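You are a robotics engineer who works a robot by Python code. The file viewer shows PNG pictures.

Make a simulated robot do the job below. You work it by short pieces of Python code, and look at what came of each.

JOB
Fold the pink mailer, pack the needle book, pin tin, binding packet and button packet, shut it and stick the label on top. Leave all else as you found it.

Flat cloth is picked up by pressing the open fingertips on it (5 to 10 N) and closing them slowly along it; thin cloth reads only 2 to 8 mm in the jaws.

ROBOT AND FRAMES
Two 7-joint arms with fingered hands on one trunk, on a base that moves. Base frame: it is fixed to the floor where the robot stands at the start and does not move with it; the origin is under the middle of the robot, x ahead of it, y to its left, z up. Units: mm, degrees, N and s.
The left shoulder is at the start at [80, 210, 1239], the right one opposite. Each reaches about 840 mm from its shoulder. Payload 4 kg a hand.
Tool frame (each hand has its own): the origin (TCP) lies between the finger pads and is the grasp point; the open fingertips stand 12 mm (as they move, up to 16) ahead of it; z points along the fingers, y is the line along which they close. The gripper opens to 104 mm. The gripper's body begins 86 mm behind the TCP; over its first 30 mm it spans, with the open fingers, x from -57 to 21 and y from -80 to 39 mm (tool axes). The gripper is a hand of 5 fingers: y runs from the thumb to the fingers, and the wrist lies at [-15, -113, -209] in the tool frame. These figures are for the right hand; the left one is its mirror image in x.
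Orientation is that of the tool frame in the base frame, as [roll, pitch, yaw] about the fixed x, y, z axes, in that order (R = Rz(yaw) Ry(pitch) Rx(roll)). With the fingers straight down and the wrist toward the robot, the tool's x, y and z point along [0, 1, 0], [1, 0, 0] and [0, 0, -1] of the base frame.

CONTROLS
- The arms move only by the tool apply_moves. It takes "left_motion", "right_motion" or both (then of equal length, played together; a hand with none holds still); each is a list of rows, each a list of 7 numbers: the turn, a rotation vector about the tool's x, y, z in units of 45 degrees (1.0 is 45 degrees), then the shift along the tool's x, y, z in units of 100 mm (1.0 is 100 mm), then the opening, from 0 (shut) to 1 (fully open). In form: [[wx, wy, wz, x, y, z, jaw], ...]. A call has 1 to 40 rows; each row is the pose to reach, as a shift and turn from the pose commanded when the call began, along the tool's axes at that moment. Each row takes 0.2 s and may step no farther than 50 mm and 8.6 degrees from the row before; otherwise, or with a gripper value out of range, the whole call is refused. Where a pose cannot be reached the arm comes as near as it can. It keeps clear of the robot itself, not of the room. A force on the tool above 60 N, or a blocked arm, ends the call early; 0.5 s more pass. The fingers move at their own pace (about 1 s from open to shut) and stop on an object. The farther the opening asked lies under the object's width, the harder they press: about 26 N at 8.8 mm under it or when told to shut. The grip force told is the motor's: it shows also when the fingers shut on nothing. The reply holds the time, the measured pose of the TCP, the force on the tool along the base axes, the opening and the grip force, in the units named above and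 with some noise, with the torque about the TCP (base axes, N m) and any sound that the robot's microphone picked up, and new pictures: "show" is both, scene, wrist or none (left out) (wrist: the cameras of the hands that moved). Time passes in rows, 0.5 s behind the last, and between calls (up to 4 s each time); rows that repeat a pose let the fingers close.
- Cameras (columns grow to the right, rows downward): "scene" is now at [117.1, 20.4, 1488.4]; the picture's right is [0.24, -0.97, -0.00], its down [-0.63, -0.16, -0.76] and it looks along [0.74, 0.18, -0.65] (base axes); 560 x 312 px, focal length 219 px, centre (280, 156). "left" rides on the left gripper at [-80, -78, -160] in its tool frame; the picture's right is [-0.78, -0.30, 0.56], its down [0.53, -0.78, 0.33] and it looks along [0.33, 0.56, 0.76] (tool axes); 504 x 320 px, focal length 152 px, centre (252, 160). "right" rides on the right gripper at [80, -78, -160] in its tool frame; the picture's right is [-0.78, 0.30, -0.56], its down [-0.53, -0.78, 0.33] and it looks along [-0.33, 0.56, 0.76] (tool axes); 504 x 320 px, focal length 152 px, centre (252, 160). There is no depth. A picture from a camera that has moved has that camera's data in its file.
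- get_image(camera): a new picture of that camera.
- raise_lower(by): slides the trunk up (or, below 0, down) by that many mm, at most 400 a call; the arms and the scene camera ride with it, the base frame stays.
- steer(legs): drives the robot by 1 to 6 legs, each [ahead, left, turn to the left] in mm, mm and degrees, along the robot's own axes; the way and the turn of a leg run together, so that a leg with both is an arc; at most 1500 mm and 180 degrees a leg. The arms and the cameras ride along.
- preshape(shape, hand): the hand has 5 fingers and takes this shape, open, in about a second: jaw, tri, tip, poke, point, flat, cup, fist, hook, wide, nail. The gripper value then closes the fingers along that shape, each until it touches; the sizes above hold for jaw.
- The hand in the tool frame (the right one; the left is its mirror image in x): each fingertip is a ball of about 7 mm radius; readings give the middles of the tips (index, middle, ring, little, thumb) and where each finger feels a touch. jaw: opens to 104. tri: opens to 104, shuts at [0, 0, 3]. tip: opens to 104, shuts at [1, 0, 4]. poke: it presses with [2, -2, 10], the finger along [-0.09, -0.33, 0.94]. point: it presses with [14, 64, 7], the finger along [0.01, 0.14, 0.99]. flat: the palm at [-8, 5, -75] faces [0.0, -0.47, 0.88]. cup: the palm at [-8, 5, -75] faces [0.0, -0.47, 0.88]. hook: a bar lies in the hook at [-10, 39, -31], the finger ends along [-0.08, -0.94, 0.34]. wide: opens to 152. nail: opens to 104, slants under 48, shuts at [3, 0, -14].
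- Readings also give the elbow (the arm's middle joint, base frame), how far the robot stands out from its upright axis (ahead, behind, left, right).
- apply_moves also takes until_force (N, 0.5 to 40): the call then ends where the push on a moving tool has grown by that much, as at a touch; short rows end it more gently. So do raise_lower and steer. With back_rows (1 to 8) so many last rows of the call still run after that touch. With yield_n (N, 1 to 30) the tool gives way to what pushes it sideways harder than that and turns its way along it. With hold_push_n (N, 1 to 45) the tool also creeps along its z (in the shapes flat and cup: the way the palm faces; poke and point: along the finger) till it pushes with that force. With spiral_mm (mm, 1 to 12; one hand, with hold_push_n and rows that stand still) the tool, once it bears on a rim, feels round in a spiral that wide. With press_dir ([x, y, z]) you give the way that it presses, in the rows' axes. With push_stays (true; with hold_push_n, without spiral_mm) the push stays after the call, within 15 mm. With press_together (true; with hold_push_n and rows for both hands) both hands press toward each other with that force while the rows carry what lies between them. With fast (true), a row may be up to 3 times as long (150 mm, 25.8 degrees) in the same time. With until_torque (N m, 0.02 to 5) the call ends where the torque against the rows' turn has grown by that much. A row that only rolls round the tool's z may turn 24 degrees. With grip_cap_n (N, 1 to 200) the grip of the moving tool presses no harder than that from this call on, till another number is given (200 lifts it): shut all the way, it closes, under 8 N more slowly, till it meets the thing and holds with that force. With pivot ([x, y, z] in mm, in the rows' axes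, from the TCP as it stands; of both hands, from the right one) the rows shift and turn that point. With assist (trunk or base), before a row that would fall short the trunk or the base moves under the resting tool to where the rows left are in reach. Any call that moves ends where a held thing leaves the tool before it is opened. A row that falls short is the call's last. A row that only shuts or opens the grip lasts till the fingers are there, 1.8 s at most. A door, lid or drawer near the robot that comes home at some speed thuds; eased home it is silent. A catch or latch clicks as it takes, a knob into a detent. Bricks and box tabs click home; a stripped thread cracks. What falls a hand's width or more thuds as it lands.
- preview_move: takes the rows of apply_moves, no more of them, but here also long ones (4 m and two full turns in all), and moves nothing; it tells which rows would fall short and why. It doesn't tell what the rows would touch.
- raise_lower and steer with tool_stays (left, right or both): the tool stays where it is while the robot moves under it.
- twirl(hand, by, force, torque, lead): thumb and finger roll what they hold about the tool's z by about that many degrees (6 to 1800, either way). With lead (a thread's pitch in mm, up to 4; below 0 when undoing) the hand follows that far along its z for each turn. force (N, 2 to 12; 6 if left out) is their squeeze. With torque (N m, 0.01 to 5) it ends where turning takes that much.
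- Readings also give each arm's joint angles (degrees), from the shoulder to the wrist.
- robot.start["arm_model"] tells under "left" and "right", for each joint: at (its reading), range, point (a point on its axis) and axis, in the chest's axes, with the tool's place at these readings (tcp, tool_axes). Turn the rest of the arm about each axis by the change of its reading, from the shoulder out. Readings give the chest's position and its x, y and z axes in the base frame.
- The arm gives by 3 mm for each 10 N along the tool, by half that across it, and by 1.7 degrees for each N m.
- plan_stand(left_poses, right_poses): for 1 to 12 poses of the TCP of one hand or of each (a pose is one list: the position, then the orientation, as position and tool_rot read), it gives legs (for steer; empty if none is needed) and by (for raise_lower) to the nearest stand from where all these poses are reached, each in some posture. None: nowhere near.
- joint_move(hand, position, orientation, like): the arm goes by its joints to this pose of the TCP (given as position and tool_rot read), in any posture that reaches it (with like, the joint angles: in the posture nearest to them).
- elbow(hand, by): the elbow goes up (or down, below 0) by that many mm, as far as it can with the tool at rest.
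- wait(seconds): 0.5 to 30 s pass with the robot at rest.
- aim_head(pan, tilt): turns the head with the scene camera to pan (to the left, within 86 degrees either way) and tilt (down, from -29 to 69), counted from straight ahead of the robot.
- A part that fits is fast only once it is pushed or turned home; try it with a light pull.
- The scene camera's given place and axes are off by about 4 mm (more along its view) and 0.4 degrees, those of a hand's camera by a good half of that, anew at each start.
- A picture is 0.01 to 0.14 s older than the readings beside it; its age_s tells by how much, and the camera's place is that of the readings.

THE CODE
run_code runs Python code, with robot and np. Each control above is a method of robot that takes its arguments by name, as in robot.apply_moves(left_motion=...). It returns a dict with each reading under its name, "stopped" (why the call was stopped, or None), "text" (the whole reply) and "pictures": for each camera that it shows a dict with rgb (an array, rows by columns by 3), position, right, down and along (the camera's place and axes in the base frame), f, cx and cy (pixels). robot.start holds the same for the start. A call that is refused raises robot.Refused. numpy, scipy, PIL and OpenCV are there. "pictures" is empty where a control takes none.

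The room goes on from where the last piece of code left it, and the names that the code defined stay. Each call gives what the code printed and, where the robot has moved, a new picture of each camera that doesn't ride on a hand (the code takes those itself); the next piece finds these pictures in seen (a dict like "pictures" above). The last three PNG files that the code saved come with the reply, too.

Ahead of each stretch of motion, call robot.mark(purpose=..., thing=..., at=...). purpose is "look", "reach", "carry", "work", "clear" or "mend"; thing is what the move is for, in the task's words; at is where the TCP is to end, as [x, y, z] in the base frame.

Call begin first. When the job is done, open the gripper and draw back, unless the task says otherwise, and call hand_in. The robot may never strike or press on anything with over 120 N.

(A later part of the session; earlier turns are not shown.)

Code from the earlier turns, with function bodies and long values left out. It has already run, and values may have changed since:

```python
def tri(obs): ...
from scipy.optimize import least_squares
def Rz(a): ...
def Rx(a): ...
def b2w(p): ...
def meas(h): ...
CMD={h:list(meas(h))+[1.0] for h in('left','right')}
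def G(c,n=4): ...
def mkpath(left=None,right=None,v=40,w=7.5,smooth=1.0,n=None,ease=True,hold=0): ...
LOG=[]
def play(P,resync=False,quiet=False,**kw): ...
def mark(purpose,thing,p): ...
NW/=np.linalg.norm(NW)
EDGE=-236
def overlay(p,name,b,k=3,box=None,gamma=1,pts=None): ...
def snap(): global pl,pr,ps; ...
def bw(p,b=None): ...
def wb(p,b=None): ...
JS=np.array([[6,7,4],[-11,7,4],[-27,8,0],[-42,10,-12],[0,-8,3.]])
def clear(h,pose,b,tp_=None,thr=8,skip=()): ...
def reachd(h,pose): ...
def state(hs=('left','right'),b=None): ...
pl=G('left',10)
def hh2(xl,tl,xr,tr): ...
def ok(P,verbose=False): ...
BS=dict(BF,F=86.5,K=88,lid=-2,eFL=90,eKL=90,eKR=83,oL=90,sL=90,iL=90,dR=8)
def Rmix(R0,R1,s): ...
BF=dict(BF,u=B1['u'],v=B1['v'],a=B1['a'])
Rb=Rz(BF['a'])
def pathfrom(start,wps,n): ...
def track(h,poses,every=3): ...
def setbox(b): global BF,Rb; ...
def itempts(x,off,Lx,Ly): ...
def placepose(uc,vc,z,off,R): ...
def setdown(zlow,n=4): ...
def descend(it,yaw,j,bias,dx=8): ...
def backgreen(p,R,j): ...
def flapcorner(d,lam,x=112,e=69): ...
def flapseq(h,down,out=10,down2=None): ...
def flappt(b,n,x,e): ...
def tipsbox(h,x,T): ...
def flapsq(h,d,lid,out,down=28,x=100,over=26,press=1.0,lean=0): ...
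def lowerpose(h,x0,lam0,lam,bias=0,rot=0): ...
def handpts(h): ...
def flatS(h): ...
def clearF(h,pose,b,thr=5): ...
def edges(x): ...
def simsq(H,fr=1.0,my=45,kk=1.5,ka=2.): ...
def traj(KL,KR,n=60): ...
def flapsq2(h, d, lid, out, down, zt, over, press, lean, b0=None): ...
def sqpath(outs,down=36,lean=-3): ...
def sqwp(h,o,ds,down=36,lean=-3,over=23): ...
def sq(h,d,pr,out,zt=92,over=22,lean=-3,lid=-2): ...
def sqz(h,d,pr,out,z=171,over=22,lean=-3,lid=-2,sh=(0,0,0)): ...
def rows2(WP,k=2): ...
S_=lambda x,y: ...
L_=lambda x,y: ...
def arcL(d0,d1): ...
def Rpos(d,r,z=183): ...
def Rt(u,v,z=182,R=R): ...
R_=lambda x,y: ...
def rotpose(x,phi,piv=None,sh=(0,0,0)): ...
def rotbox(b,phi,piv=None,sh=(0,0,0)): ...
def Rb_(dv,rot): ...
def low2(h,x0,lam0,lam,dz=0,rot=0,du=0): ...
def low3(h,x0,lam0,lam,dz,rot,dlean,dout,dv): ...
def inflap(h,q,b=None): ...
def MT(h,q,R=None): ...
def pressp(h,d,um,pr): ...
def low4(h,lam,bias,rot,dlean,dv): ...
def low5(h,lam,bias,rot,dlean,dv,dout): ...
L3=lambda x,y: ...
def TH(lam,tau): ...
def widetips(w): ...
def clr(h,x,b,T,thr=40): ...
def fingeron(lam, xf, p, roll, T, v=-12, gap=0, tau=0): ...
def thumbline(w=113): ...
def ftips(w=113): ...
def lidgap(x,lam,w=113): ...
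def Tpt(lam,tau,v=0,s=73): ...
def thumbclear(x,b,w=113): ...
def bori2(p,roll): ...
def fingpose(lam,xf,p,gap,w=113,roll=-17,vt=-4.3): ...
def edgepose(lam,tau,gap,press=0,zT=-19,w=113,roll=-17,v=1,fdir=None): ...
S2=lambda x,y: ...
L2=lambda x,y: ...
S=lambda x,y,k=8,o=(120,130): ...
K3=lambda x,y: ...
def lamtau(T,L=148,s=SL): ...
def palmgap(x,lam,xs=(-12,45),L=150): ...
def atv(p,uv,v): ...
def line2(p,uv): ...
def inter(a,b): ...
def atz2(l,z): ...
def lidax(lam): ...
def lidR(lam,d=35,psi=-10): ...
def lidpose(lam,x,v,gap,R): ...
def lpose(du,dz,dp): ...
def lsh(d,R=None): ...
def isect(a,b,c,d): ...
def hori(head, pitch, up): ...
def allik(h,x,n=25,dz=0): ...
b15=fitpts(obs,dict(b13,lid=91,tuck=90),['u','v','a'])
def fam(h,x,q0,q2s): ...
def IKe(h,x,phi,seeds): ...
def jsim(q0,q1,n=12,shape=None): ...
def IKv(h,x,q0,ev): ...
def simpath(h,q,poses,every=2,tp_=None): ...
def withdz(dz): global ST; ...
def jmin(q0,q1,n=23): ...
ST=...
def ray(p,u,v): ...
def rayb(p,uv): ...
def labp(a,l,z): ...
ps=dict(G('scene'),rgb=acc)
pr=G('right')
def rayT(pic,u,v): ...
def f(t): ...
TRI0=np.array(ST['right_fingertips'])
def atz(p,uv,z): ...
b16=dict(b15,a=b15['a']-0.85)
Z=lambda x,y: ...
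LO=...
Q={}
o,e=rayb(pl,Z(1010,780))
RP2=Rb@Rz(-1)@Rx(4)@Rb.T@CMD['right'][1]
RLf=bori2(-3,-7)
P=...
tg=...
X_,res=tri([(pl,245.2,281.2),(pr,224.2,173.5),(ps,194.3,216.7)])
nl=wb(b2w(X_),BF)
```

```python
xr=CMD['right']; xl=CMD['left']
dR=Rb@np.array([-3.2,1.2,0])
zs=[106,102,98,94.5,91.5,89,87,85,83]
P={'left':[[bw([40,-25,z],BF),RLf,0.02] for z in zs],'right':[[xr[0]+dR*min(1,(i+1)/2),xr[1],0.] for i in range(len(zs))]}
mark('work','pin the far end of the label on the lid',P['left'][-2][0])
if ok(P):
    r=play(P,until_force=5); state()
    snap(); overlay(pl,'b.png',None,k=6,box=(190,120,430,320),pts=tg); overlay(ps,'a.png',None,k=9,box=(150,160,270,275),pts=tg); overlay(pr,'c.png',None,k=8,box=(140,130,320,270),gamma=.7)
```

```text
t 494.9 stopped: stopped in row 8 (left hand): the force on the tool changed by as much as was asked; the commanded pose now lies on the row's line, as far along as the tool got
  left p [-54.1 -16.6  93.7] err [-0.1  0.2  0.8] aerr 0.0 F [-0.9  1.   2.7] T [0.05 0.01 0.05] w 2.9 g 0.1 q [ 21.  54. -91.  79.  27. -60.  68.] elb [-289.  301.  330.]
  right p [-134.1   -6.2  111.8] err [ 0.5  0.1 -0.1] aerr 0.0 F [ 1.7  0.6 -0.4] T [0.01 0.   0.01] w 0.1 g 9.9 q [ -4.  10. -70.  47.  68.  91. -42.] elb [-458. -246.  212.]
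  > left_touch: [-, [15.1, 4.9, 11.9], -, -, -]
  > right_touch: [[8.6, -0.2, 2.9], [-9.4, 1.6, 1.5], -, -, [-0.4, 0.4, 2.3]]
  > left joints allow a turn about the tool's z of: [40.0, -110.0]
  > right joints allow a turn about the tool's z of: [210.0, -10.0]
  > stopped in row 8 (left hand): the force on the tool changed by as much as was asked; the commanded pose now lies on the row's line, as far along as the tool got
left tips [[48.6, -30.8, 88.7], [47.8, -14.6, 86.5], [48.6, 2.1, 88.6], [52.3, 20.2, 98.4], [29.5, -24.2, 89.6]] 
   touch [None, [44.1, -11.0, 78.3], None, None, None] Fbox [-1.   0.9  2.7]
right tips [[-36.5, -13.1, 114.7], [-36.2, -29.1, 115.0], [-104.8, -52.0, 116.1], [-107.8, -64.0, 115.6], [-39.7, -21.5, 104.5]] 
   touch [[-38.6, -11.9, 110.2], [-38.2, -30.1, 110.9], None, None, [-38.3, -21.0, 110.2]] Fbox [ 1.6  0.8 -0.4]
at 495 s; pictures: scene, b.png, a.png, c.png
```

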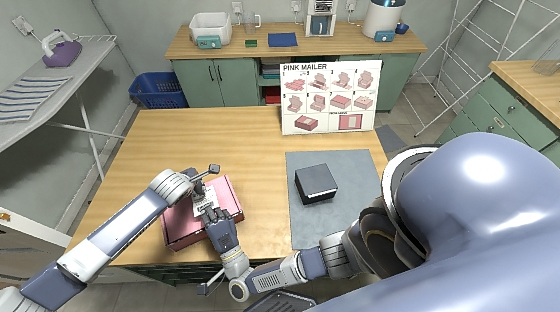

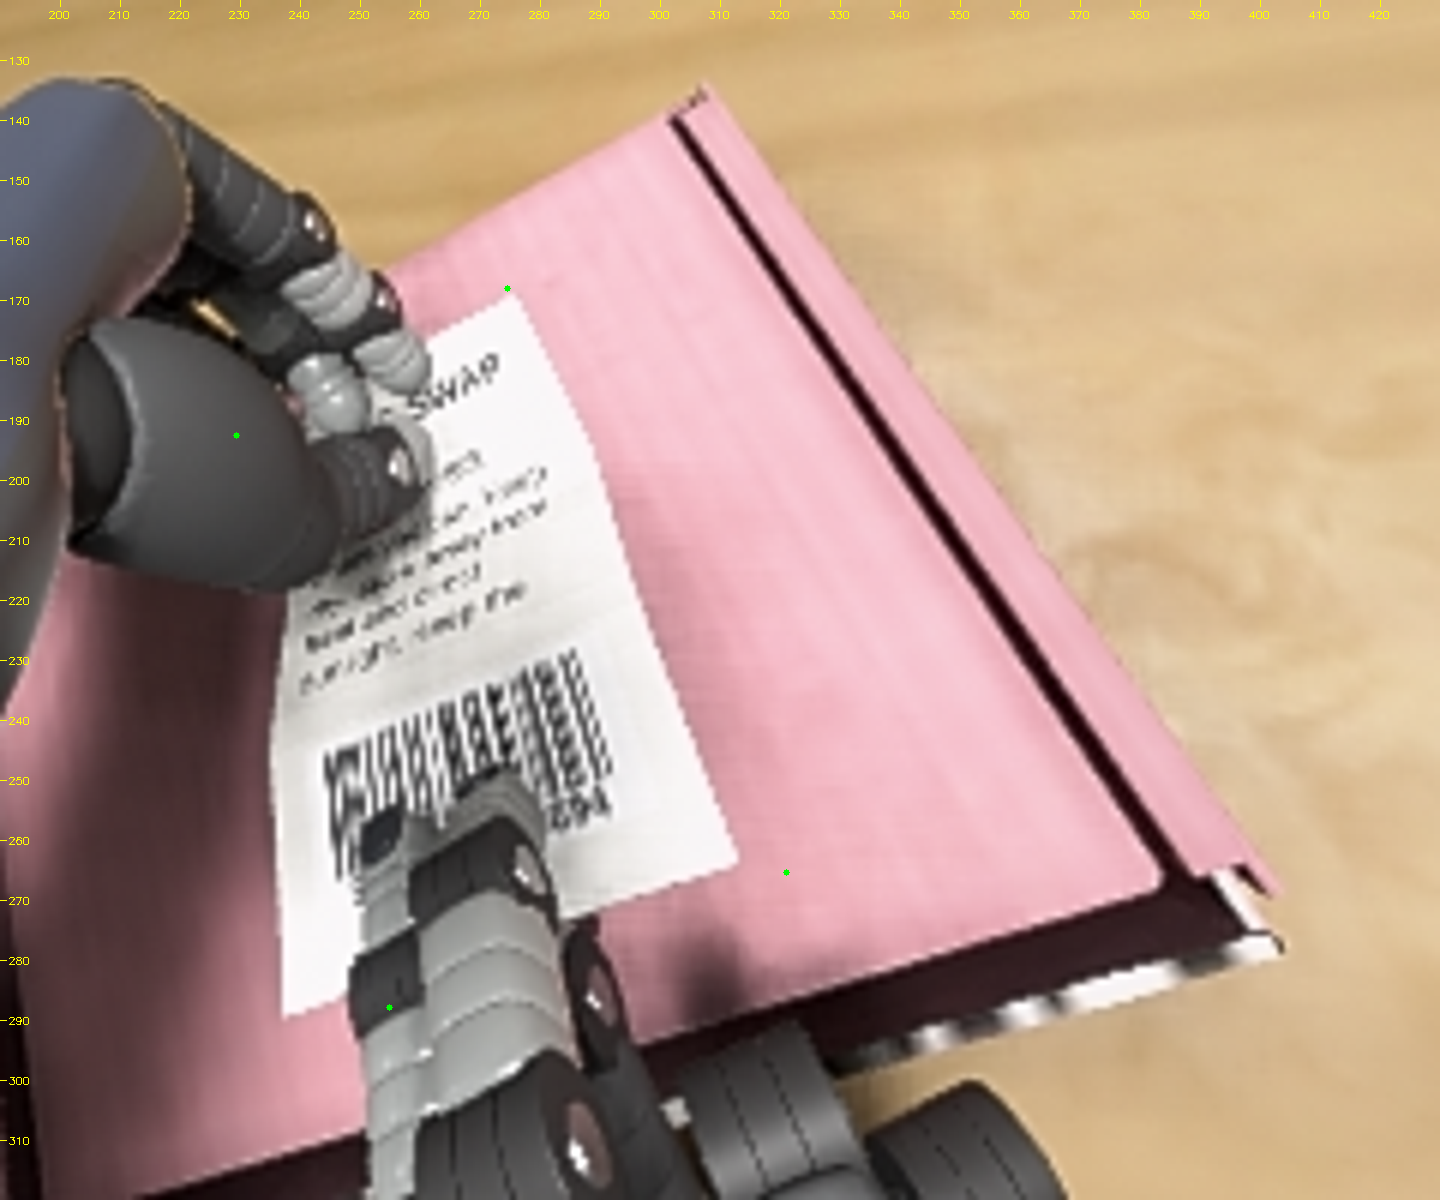

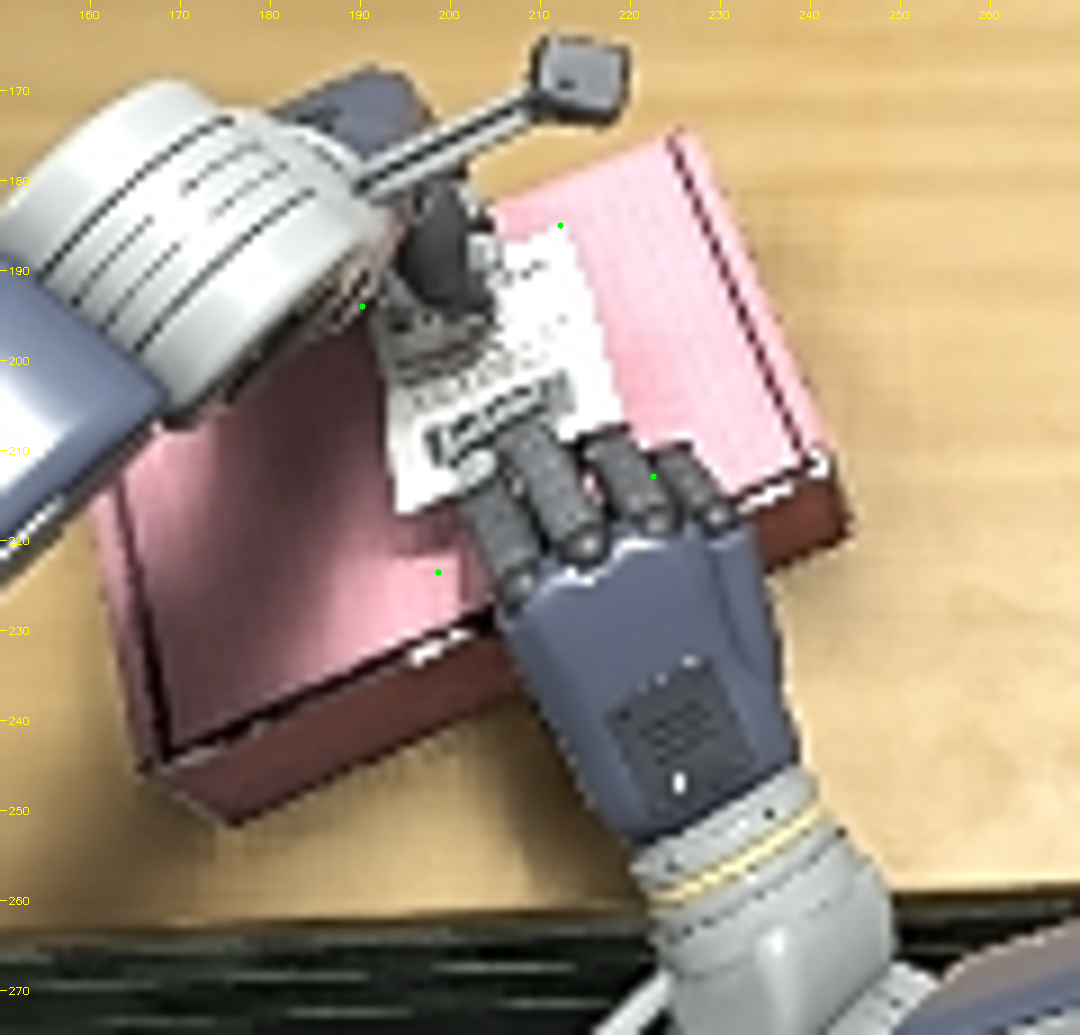

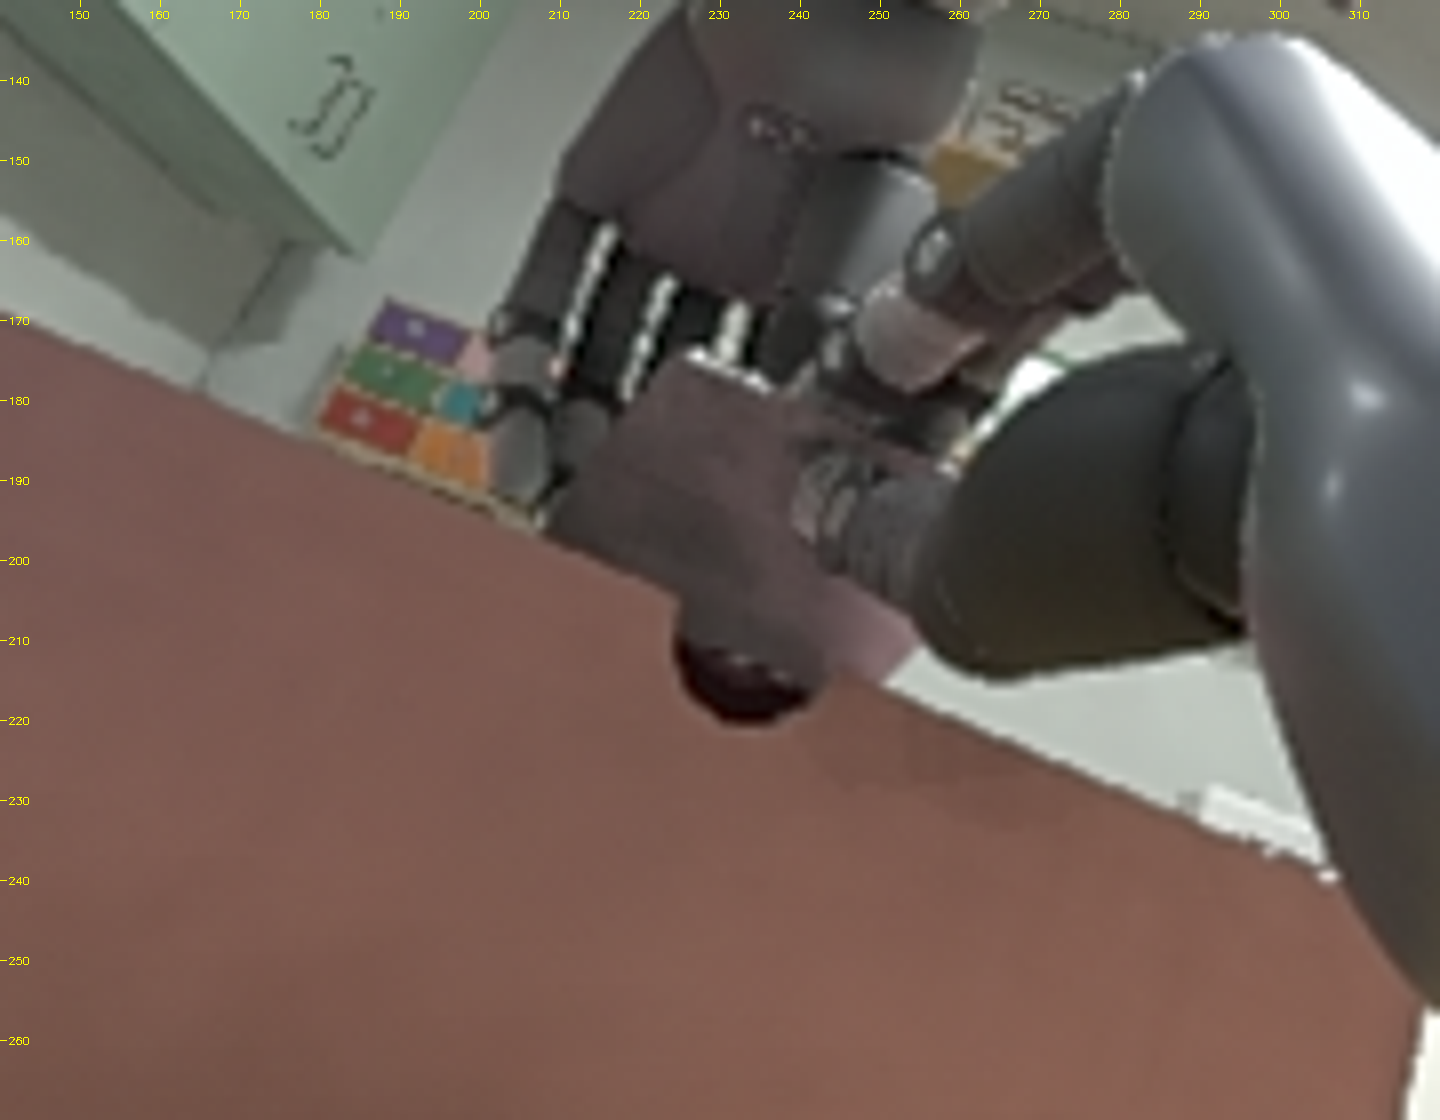

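```python
xr=CMD['right']; q0=wb(xr[0],BF); print(q0.round(1))
RS=hori(BF['a']+8,24,1)
TRI=lambda w:np.array([[8.5,5+w/2,3.5],[-8.8,5+w/2,3.5],[-25,-5,-64],[-36,-7,-68],[0,-6-w/2,2]])
xs=[bw([-97,-24,58],BF),RS,.14]
rel=[[xr[0]+[0,0,2],xr[1],.1],[xr[0]+[0,0,5],xr[1],.16],[xr[0]+[0,0,5],xr[1],.16]]
out=pathfrom(rel[-1],[[bw(q0+[-28,0,6],BF),Rmix(xr[1],RS,.15),.16],[bw([-101,-22,106],BF),Rmix(xr[1],RS,.6),.16],[bw([-103,-24,72],BF),RS,.14],xs],9)
P={'right':rel+out}
bb=dict(BS,lid=90.5)
for x in P['right']: print(wb(x[0],BF).round(),clear('right',x,bb,TRI(x[2]*104),12))
xw=[bw([-57,-25,92],BF),RLf,0.02]; print(hh2(xw,JS,xs,TRI(14)),reachd('right',xs)); track('right',P['right'],4); ok(P,True)
```

```text
[-41.2 -20.9 110.4]
[-41. -21. 112.] {'thumb>front': 3, 'thumb>lid': 2, 'thumbtip>lid': 7, 'thumb>tuck': 2}
[-41. -21. 115.] {'thumb>front': 4, 'thumb>lid': 3, 'thumbtip>lid': 7, 'thumb>tuck': 3}
[-41. -21. 115.] {'thumb>front': 4, 'thumb>lid': 3, 'thumbtip>lid': 7, 'thumb>tuck': 3}
[-54. -21. 116.] {'thumb>front': 6, 'thumb>lid': 6, 'thumbtip>lid': 8, 'thumb>tuck': 6, 'thumbtip>tuck': 8}
[-66. -21. 115.] {'thumb>front': 9, 'thumbtip>front': 9, 'thumbtip>lid': 9, 'thumbtip>tuck': 9}
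[-78. -21. 113.] {'thumbtip>front': 10, 'thumbtip>lid': 11, 'thumbtip>tuck': 11}
[-89. -22. 110.] {'thumbtip>front': 11}
[-97. -22. 103.] {}
[-101.  -23.   94.] {}
[-102.  -23.   82.] {'middletip>front': 11}
[-101.  -24.   70.] {'indextip>front': 6, 'middletip>front': 4}
[-97. -24.  58.] {'index>front': 12, 'indextip>front': 3, 'middle>front': 9, 'middletip>front': 0, 'indextip>tuck': 12, 'middletip>tuck': 9}
(13, 'thumbtip', 'middle') 511.0757493644024
   0 [ -4.  10. -70.  47.  68.  91. -42.] 0.0 elb [-459. -243.  211.]
   4 [  5.   2. -69.  54.  58.  85. -44.] 0.0 elb [-504. -247.  207.]
   8 [  4. -11. -54.  62.  44.  72. -43.] 0.0 elb [-576. -240.  215.]
   11 [  5.  -8. -57.  56.  47.  72. -42.] 0.0 elb [-561. -240.  212.]
every row is in reach
at 495 s; pictures: scene
```

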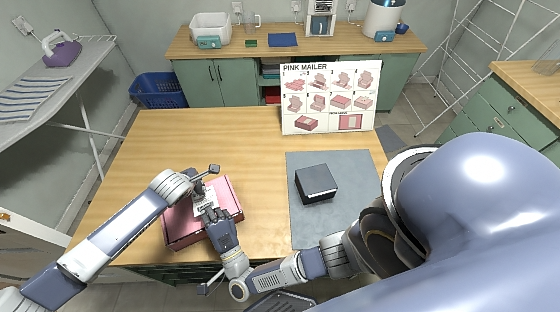

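```python
mark('clear','label',out[2][0])
r=play({'right':rel+out[:3]}); state()
snap(); overlay(pl,'b.png',None,k=6,box=(190,120,430,320),pts=tg); overlay(pr,'c.png',None,k=8,box=(140,130,320,270),gamma=.7)
```

```text
t 496.6 stopped: None
  left p [-53.7 -15.6  94. ] err [0.3 1.2 1.1] aerr 0.1 F [ 0.5 -0.9  0.6] T [0.03 0.   0.  ] w 2.9 g 0.0 q [ 21.  54. -91.  79.  27. -60.  68.] elb [-285.  299.  333.]
  right p [-170.    -4.3  114.1] err [ 1.1 -0.6 -0.7] aerr 0.2 F [-0.3 -0.4 -0.3] T [0.01 0.03 0.  ] w 20.3 g 0.1 q [  9.  -4. -66.  57.  49.  80. -43.] elb [-535. -243.  206.]
  > right_touch: [-, -, -, -, [0.0, -12.4, 2.4]]
  > right joints allow a turn about the tool's z of: [0.0, -90.0]
left tips [[48.3, -31.5, 88.9], [51.0, -12.7, 85.3], [48.9, 3.2, 88.9], [52.5, 21.3, 98.7], [29.8, -23.2, 89.9]] 
   touch [None, None, None, None, None] Fbox [ 0.6 -0.9  0.6]
right tips [[-69.7, -13.7, 125.7], [-68.0, -30.1, 125.5], [-129.7, -52.9, 119.0], [-134.1, -64.2, 118.3], [-78.5, -20.8, 93.6]] 
   touch [None, None, None, None, [-77.3, -21.3, 100.0]] Fbox [-0.3 -0.4 -0.3]
at 497 s; pictures: scene, b.png, c.png
```

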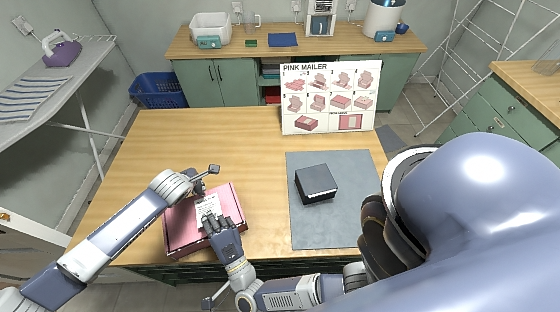

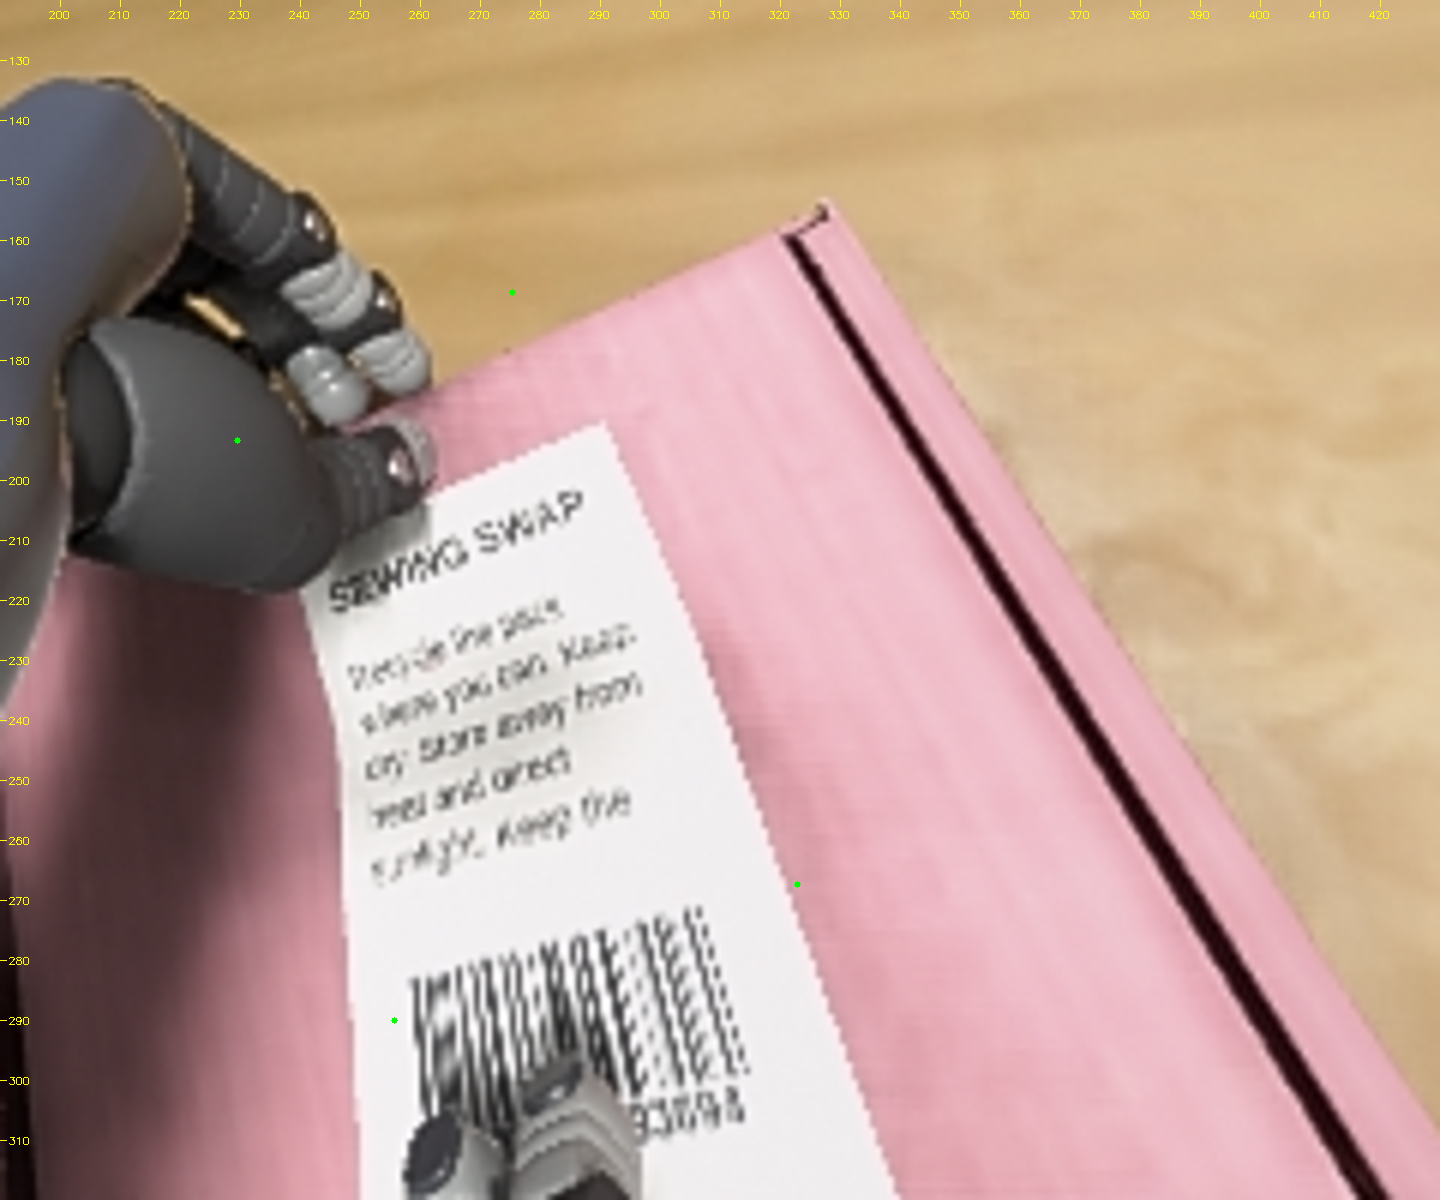

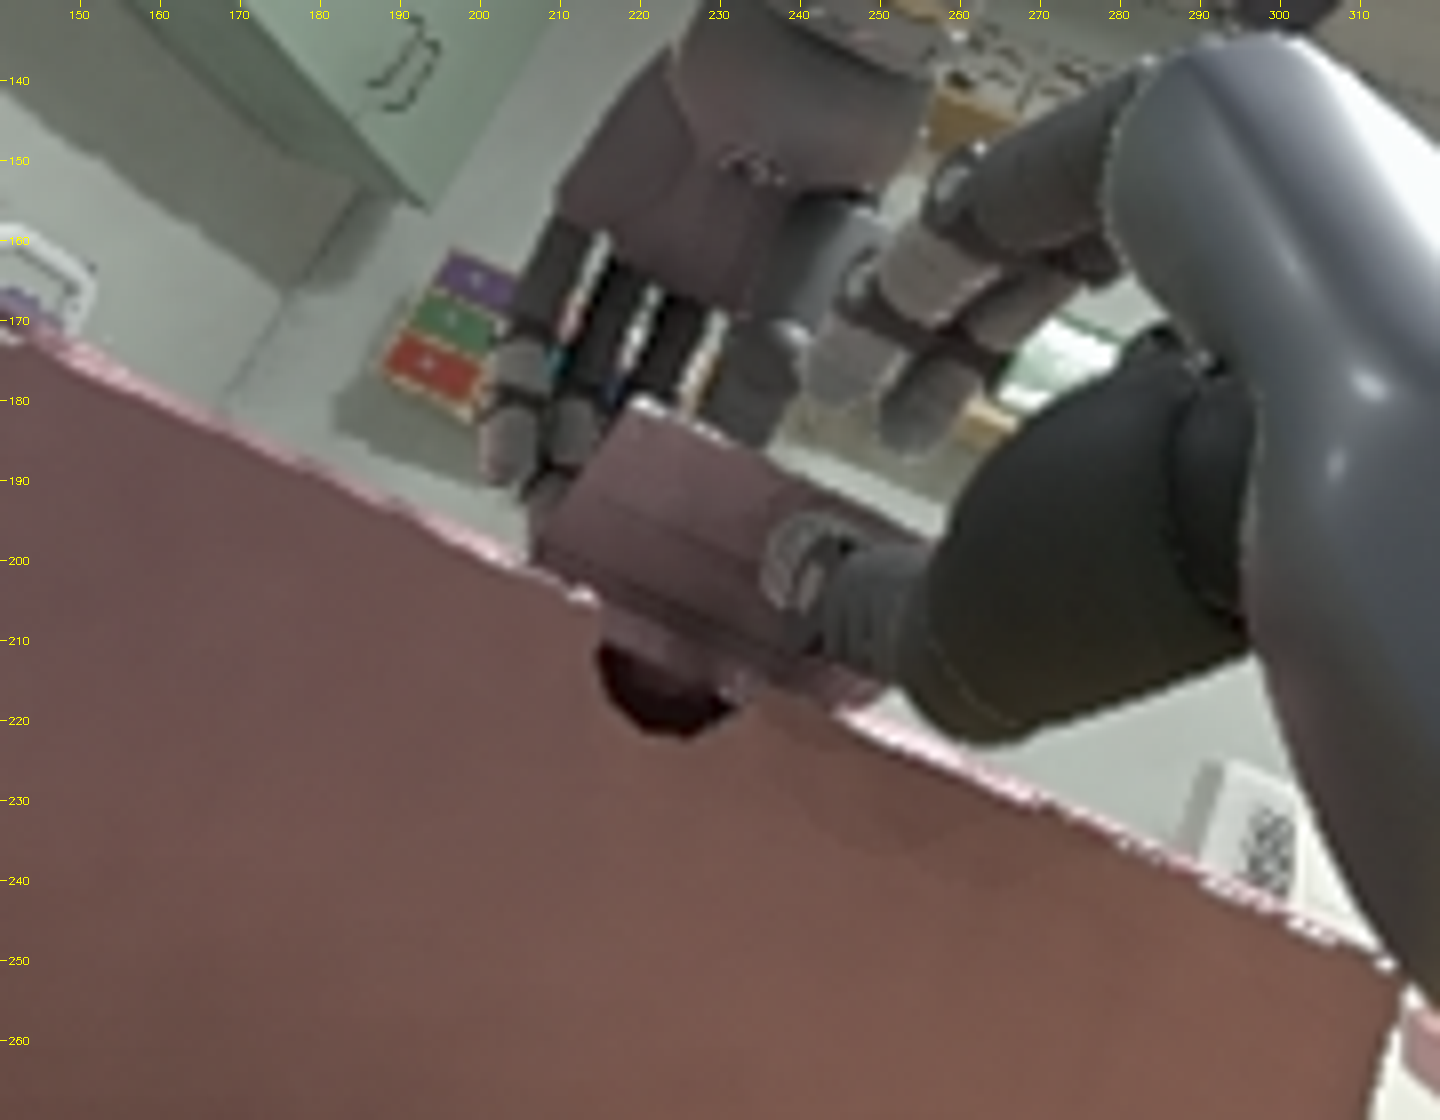

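```python
acc=np.mean([G('scene')['rgb'].astype(float) for _ in range(4)],0); ps=dict(G('scene'),rgb=acc)
overlay(ps,'a.png',None,k=10,box=(150,165,260,275)); overlay(pl,'b.png',None,k=3)
print('hinge right',atz(pl,(321,159.3),79).round(1),'label fr',atz(pl,(290.8,190.2),79).round(1))
print(LOG[-1])
```

```text
hinge right [  39.1 -113.2   79. ] label fr [ 22.  -64.7  79. ]
time: 496.6
left_position: [738.6, 414.3, 944.0]
left_tool_rot: [-177.1, 6.9, 128.6]
left_force: [1.0, -0.3, 0.6]
left_torque: [0.02, 0.02, 0.0]
left_width: 2.9
left_grasp_force: 0.0
left_shape: wide
left_fingertips: [[-7.6, 8.2, 4.1], [11.5, 11.1, 5.3], [26.8, 8.9, -0.1], [43.6, 12.1, -12.1], [0.7, -10.3, 3.1]]
left_joint angles: [21.1, 54.3, -91.2, 79.1, 26.8, -60.4, 67.6]
left_elbow: [355.0, 487.4, 1182.6]
right_position: [645.6, 343.6, 964.1]
right_tool_rot: [104.3, -2.7, 133.8]
right_force: [0.0, -0.5, -0.3]
right_torque: [-0.01, 0.03, 0.0]
right_width: 20.3
right_grasp_force: 0.1
right_shape: tri
right_fingertips: [[8.0, 14.2, 4.3], [-8.5, 14.8, 4.2], [-25.3, -6.5, -56.1], [-36.2, -8.0, -61.4], [0.3, -18.9, 2.9]]
right_touch: [-, -, -, -, [0.0, -12.4, 2.4]]
right_joint angles: [9.4, -4.0, -65.7, 57.4, 49.0, 80.0, -43.1]
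right_elbow: [539.4, -79.6, 1056.0]
right joints allow a turn about the tool's z of: [0.0, -90.0]
trunk travel left (down, up): [-732.0, 108.0]
robot x, y, heading: [348.9, 52.5, 43.0]
stands out: [586.0, 270.0, 386.0, 299.0]
chest position: [351.1, 51.7, 1357.5]
chest axes: [[0.7311, 0.6822, -0.0018], [-0.6822, 0.7311, -0.0004], [0.0011, 0.0015, 1.0]]
head pan, tilt: [-32.1, 51.9]
at 497 s; pictures: a.png, b.png
```

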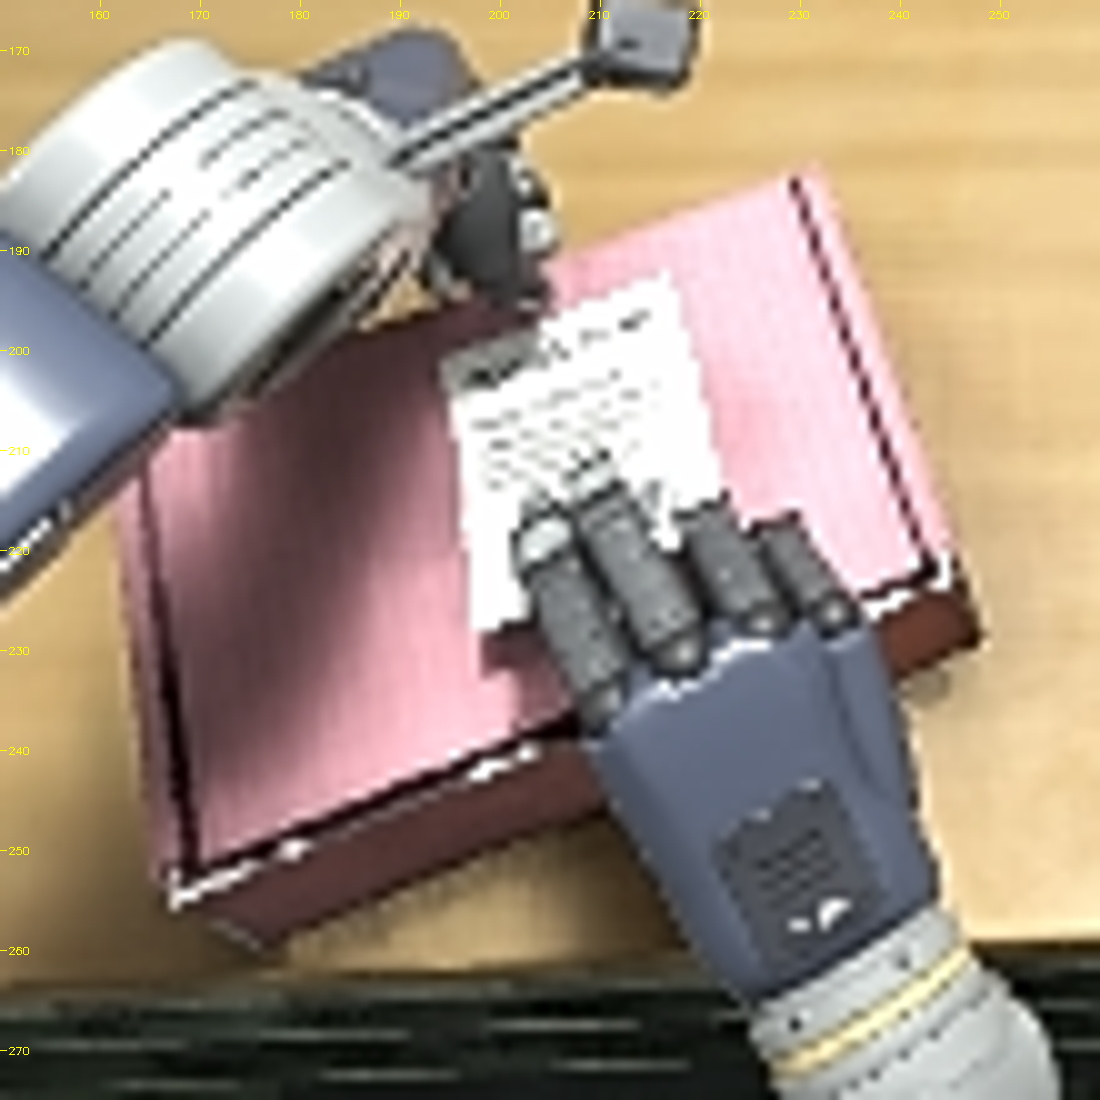

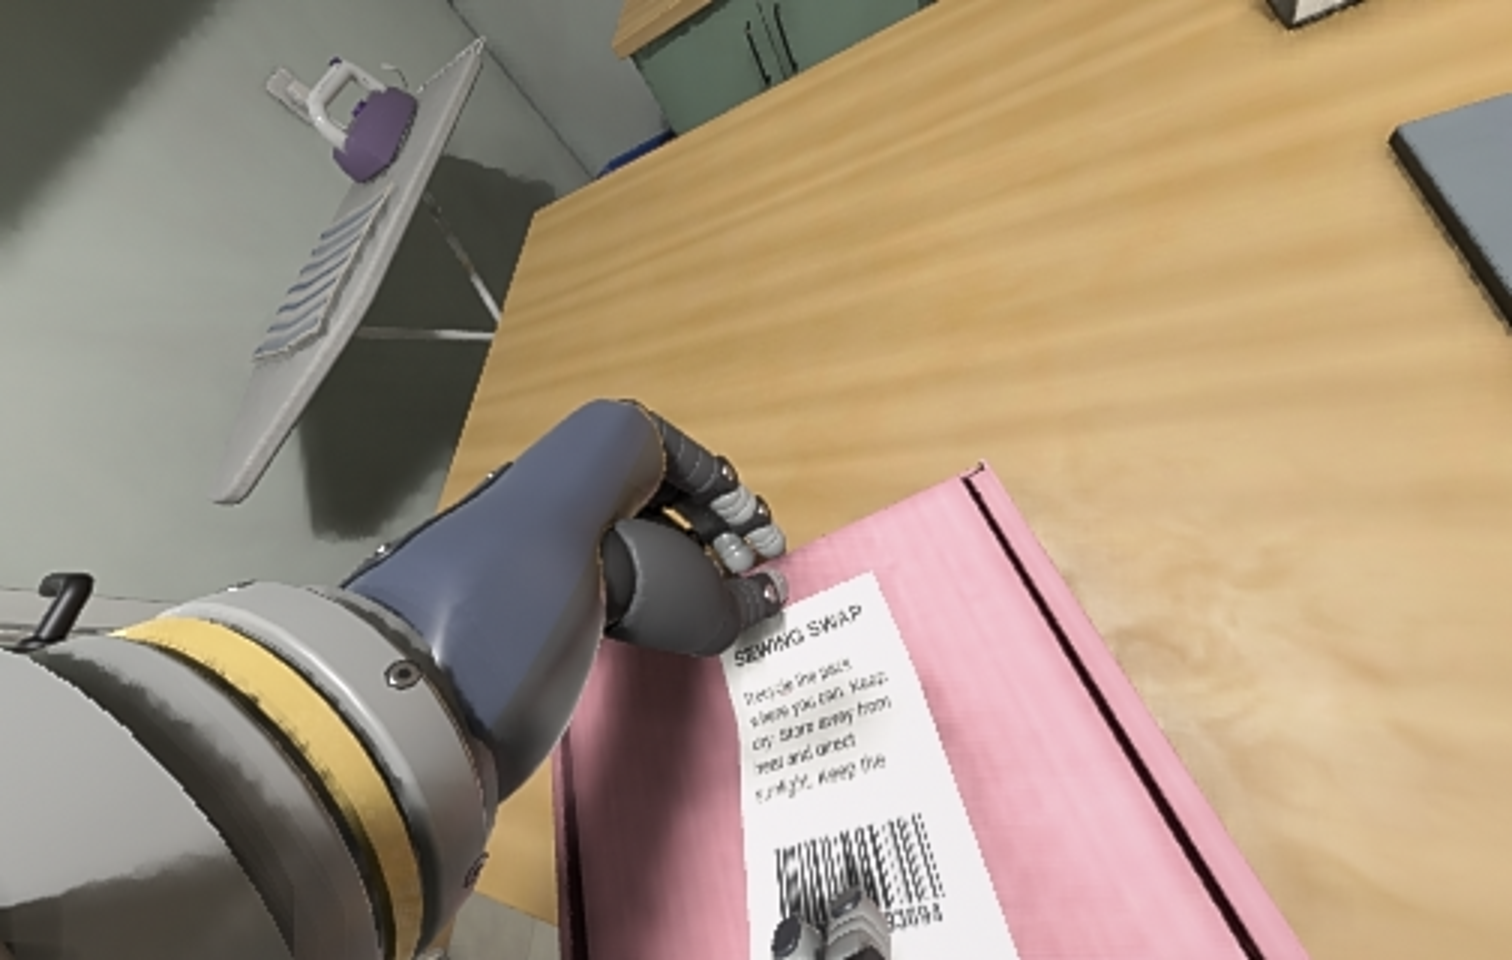

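```python
snap()
pts=[atz(ps,uv,z) for uv,z in(((229.2,183),79),((242.3,221.8),77),((170,251.3),77))]+[atz(pl,(321,159.3),79)]
ref=np.array([[75,-108.3],[-74.5,-106.5],[-73,107.5],[74,-107.3]]); Qp=np.array(pts)[:,:2]; print(Qp.round(1))
s=least_squares(lambda t:((Rz(t[2])[:2,:2]@ref.T).T+t[:2]-Qp).ravel(),[0,0,0]); print(s.x.round(1),s.fun.round(1))
c=bw([s.x[0],s.x[1],0],BF); b17=dict(b16,u=c[0],v=c[1],a=b16['a']+s.x[2]); setbox(b17)
print({k:round(b17[k],1) for k in 'uva'}); state()
print('label fr',atz(pl,(290.8,190.2),79).round(1),'fl',atz(ps,(194,201.3),79).round(1),'fr',atz(ps,(216.8,192),79).round(1))
X_,res=tri([(pr,219.3,179.3),(ps,197.4,228.6)]); print('nl',wb(b2w(X_),BF).round(1),res)
print('corner margins to the table edge',[round(float(NW@bw([u,v,0],BF)-EDGE)) for u,v in((-77,118),(-77,-118))])
print('cmd',wb(CMD['left'][0],BF).round(1),wb(CMD['right'][0],BF).round(1))
overlay(pr,'c.png',None,k=14,box=(195,165,290,230),gamma=.55)
```

```text
[[  37.6 -113.7]
 [-111.9 -104.6]
 [ -99.1  110.7]
 [  39.1 -113.2]]
[-31.2  -1.6  -2.9] [ 0.6  0.1  0.9  0.4  0.4 -1.2 -1.9  0.7]
{'u': np.float64(-123.1), 'v': np.float64(12.1), 'a': np.float64(-7.6)}
left tips [[80.9, -25.8, 88.9], [82.6, -6.9, 85.3], [79.8, 8.8, 88.9], [82.5, 27.1, 98.7], [62.0, -18.5, 89.9]] 
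   touch [None, None, None, None, None] Fbox [ 0.6 -0.8  0.6]
right tips [[-37.8, -14.0, 125.7], [-35.3, -30.4, 125.5], [-95.7, -56.3, 119.0], [-99.6, -67.8, 118.3], [-46.3, -21.6, 93.6]] 
   touch [None, None, None, None, [-45.1, -22.0, 100.0]] Fbox [-0.3 -0.4 -0.3]
label fr [ 56.4 -60.4  79. ] fl [54.5 16.3 79. ] fr [ 57.6 -60.5  79. ]
nl [-53.8  17.9 106.4] [array([-0.1, -0.1]), array([ 0., -0.])]
corner margins to the table edge [8, 93]
cmd [ 72.4 -19.5  91.4] [-45.4 -22.  113.3]
at 497 s; pictures: c.png
```

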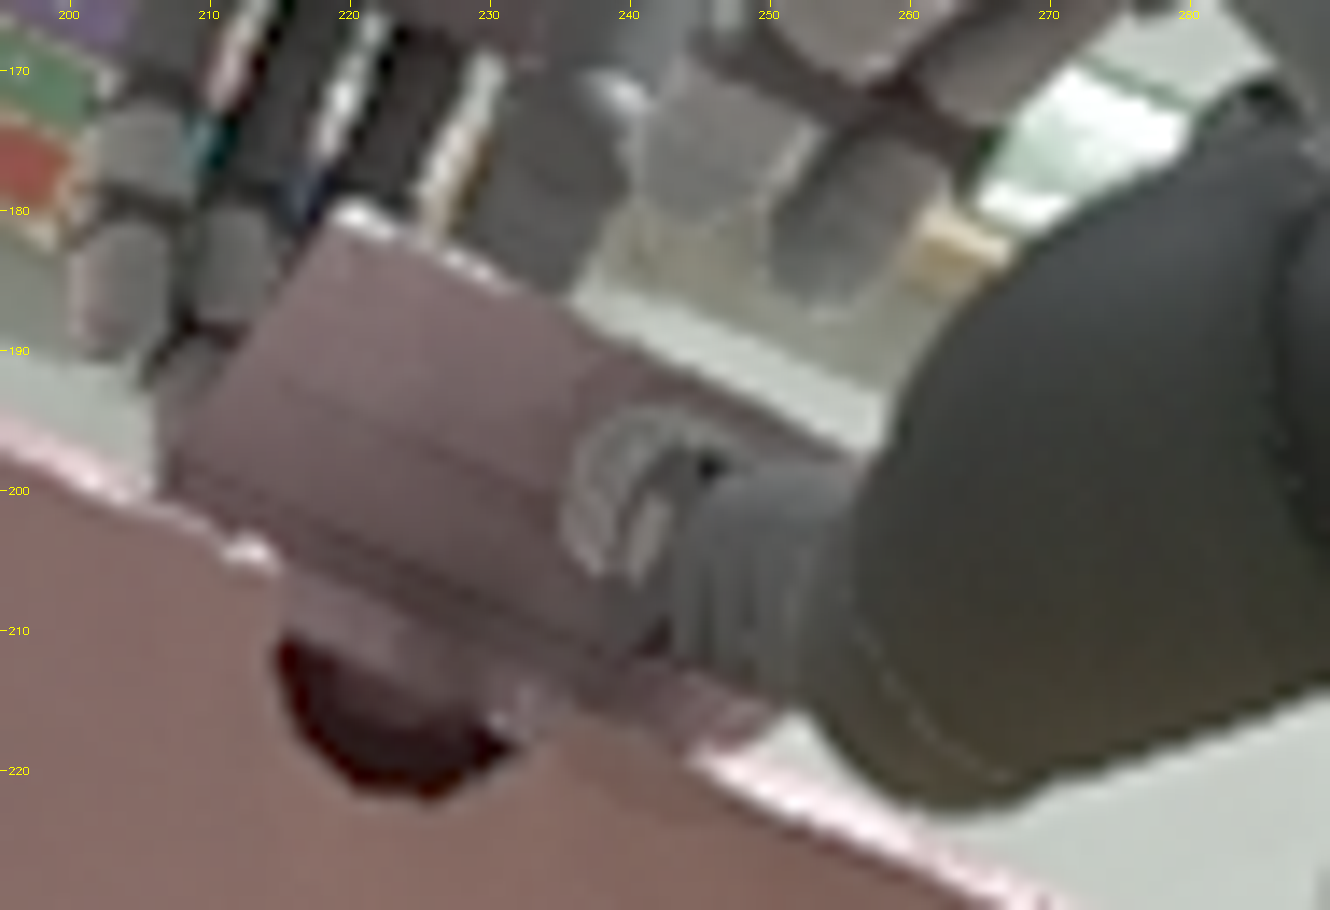

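```python
RLf=bori2(-3,-7)
wp=[[bw([66,-21,99],BF),RLf,0.02],[bw([42,-26,100],BF),RLf,0.02],[bw([34,-27,94],BF),RLf,0.02]]
P=mkpath(left=wp,v=12,w=5,smooth=.6); tr=np.array(ST['right_fingertips'])
print(len(P['left']),hh2(wp[-1],JS,meas('right'),tr))
mark('mend','hold the label and mailer down',wp[-1][0])
if ok(P):
    r=play(P,quiet=True)
    r=play({'left':[wp[-1]]*4},hold_push_n=14,push_stays=True); state()
    snap(); overlay(pl,'b.png',None,k=5,box=(170,120,440,320))
```

```text
6 (31, 'thumb', 'middletip')
t 499.8 stopped: None
  left p [-89.8 -20.8  92.3] err [0.5 0.2 4. ] aerr 0.0 F [ 2.8  0.1 13.3] T [ 0.16 -0.08 -0.04] w 4.1 g 0.0 q [ 25.  51. -94.  86.  23. -62.  68.] elb [-304.  312.  320.]
  right p [-170.3   -3.2  114.5] err [ 0.7  0.4 -0.3] aerr 0.2 F [ 0.  -0.3  0.2] T [-0.01  0.02  0.  ] w 17.3 g 0.1 q [  9.  -4. -66.  57.  49.  80. -43.] elb [-538. -238.  208.]
  > left_mean force: [1.2, 1.68, 10.71]
  > left_still pressing with: 14
  > left_touch: [[-1.0, 8.7, 11.0], [14.9, 2.7, 9.9], [32.1, 7.5, 6.8], -, -]
  > right_mean force: [-0.27, 0.28, 0.29]
  > right_touch: [-, -, -, -, [0.1, -9.6, 2.4]]
  > left joints allow a turn about the tool's z of: [40.0, -130.0]
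left tips [[45.2, -35.1, 87.6], [43.0, -17.8, 87.5], [46.2, -0.5, 87.1], [49.8, 16.5, 97.0], [26.9, -27.9, 88.1]] 
   touch [[45.5, -30.6, 79.6], [39.6, -14.6, 79.1], [44.4, 2.8, 79.9], None, None] Fbox [ 2.8  0.5 13.3]
right tips [[-38.3, -13.1, 126.1], [-35.8, -29.4, 125.9], [-96.3, -55.3, 119.3], [-100.1, -66.8, 118.6], [-46.6, -21.1, 95.5]] 
   touch [None, None, None, None, [-44.9, -21.0, 103.1]] Fbox [ 0.  -0.3  0.2]
at 500 s; pictures: scene, b.png
```

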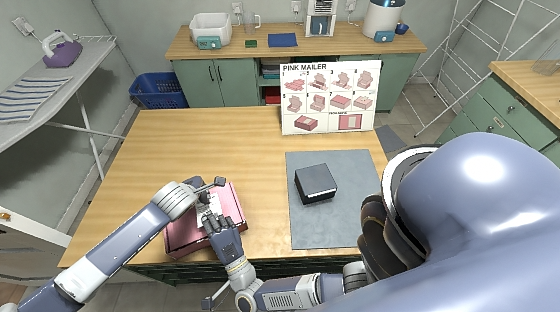

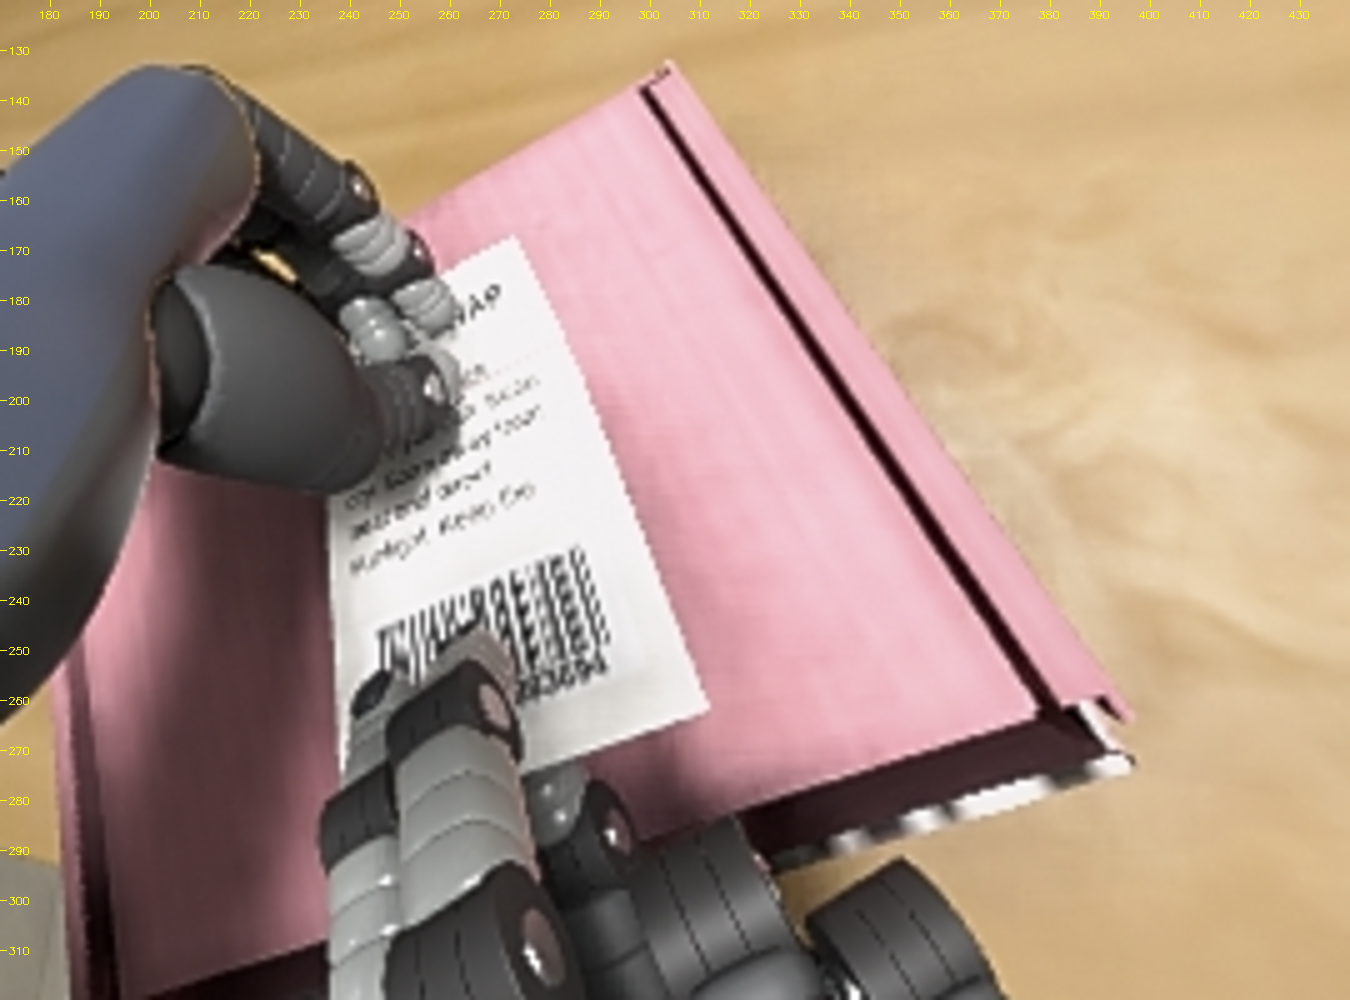

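```python
xr=CMD['right']
P={'right':[[xr[0]+Rb@np.array([-s,0,0]),xr[1],xr[2]] for s in (2,5,8,12,16,20,24,28)]}
mark('mend','free the thumb from the label',P['right'][-1][0])
if ok(P):
    r=play(P,until_force=8); state()
    snap(); overlay(pl,'b.png',None,k=5,box=(170,120,440,320)); overlay(pr,'c.png',None,k=10,box=(170,150,300,250),gamma=.6)
```

```text
t 503.0 stopped: None
  left p [-94.3 -20.3  93.7] err [-3.9  0.7  5.4] aerr 0.4 F [-3.8  1.1 14.1] T [ 0.2  -0.06  0.04] w 3.6 g 0.0 q [ 25.  51. -94.  87.  23. -62.  68.] elb [-305.  312.  318.]
  right p [-199.6    0.   114. ] err [-0.8 -0.1 -0.8] aerr 0.2 F [ 0.  -0.3  1.2] T [ 0.02 -0.02  0.  ] w 18.0 g 0.1 q [  8.  -8. -64.  58.  46.  82. -43.] elb [-559. -238.  210.]
  > left_still pressing with: 14
  > left_touch: [[-0.5, 10.3, 11.8], [14.8, 5.9, 10.4], [31.2, 6.6, 8.0], -, -]
  > right joints allow a turn about the tool's z of: [0.0, -280.0]
left tips [[40.7, -35.3, 88.9], [41.2, -18.0, 87.7], [41.7, -0.7, 88.3], [45.3, 16.4, 98.3], [22.4, -28.0, 89.6]] 
   touch [[42.5, -30.3, 80.0], [38.1, -14.9, 79.8], [38.9, 1.6, 80.1], None, None] Fbox [-3.9  0.5 14.1]
right tips [[-67.8, -13.7, 125.6], [-65.3, -30.0, 125.4], [-125.7, -55.9, 118.8], [-129.6, -67.5, 118.1], [-74.5, -22.1, 96.4]] 
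   touch [None, None, None, None, None] Fbox [ 0.  -0.3  1.2]
at 503 s; pictures: scene, b.png, c.png
```

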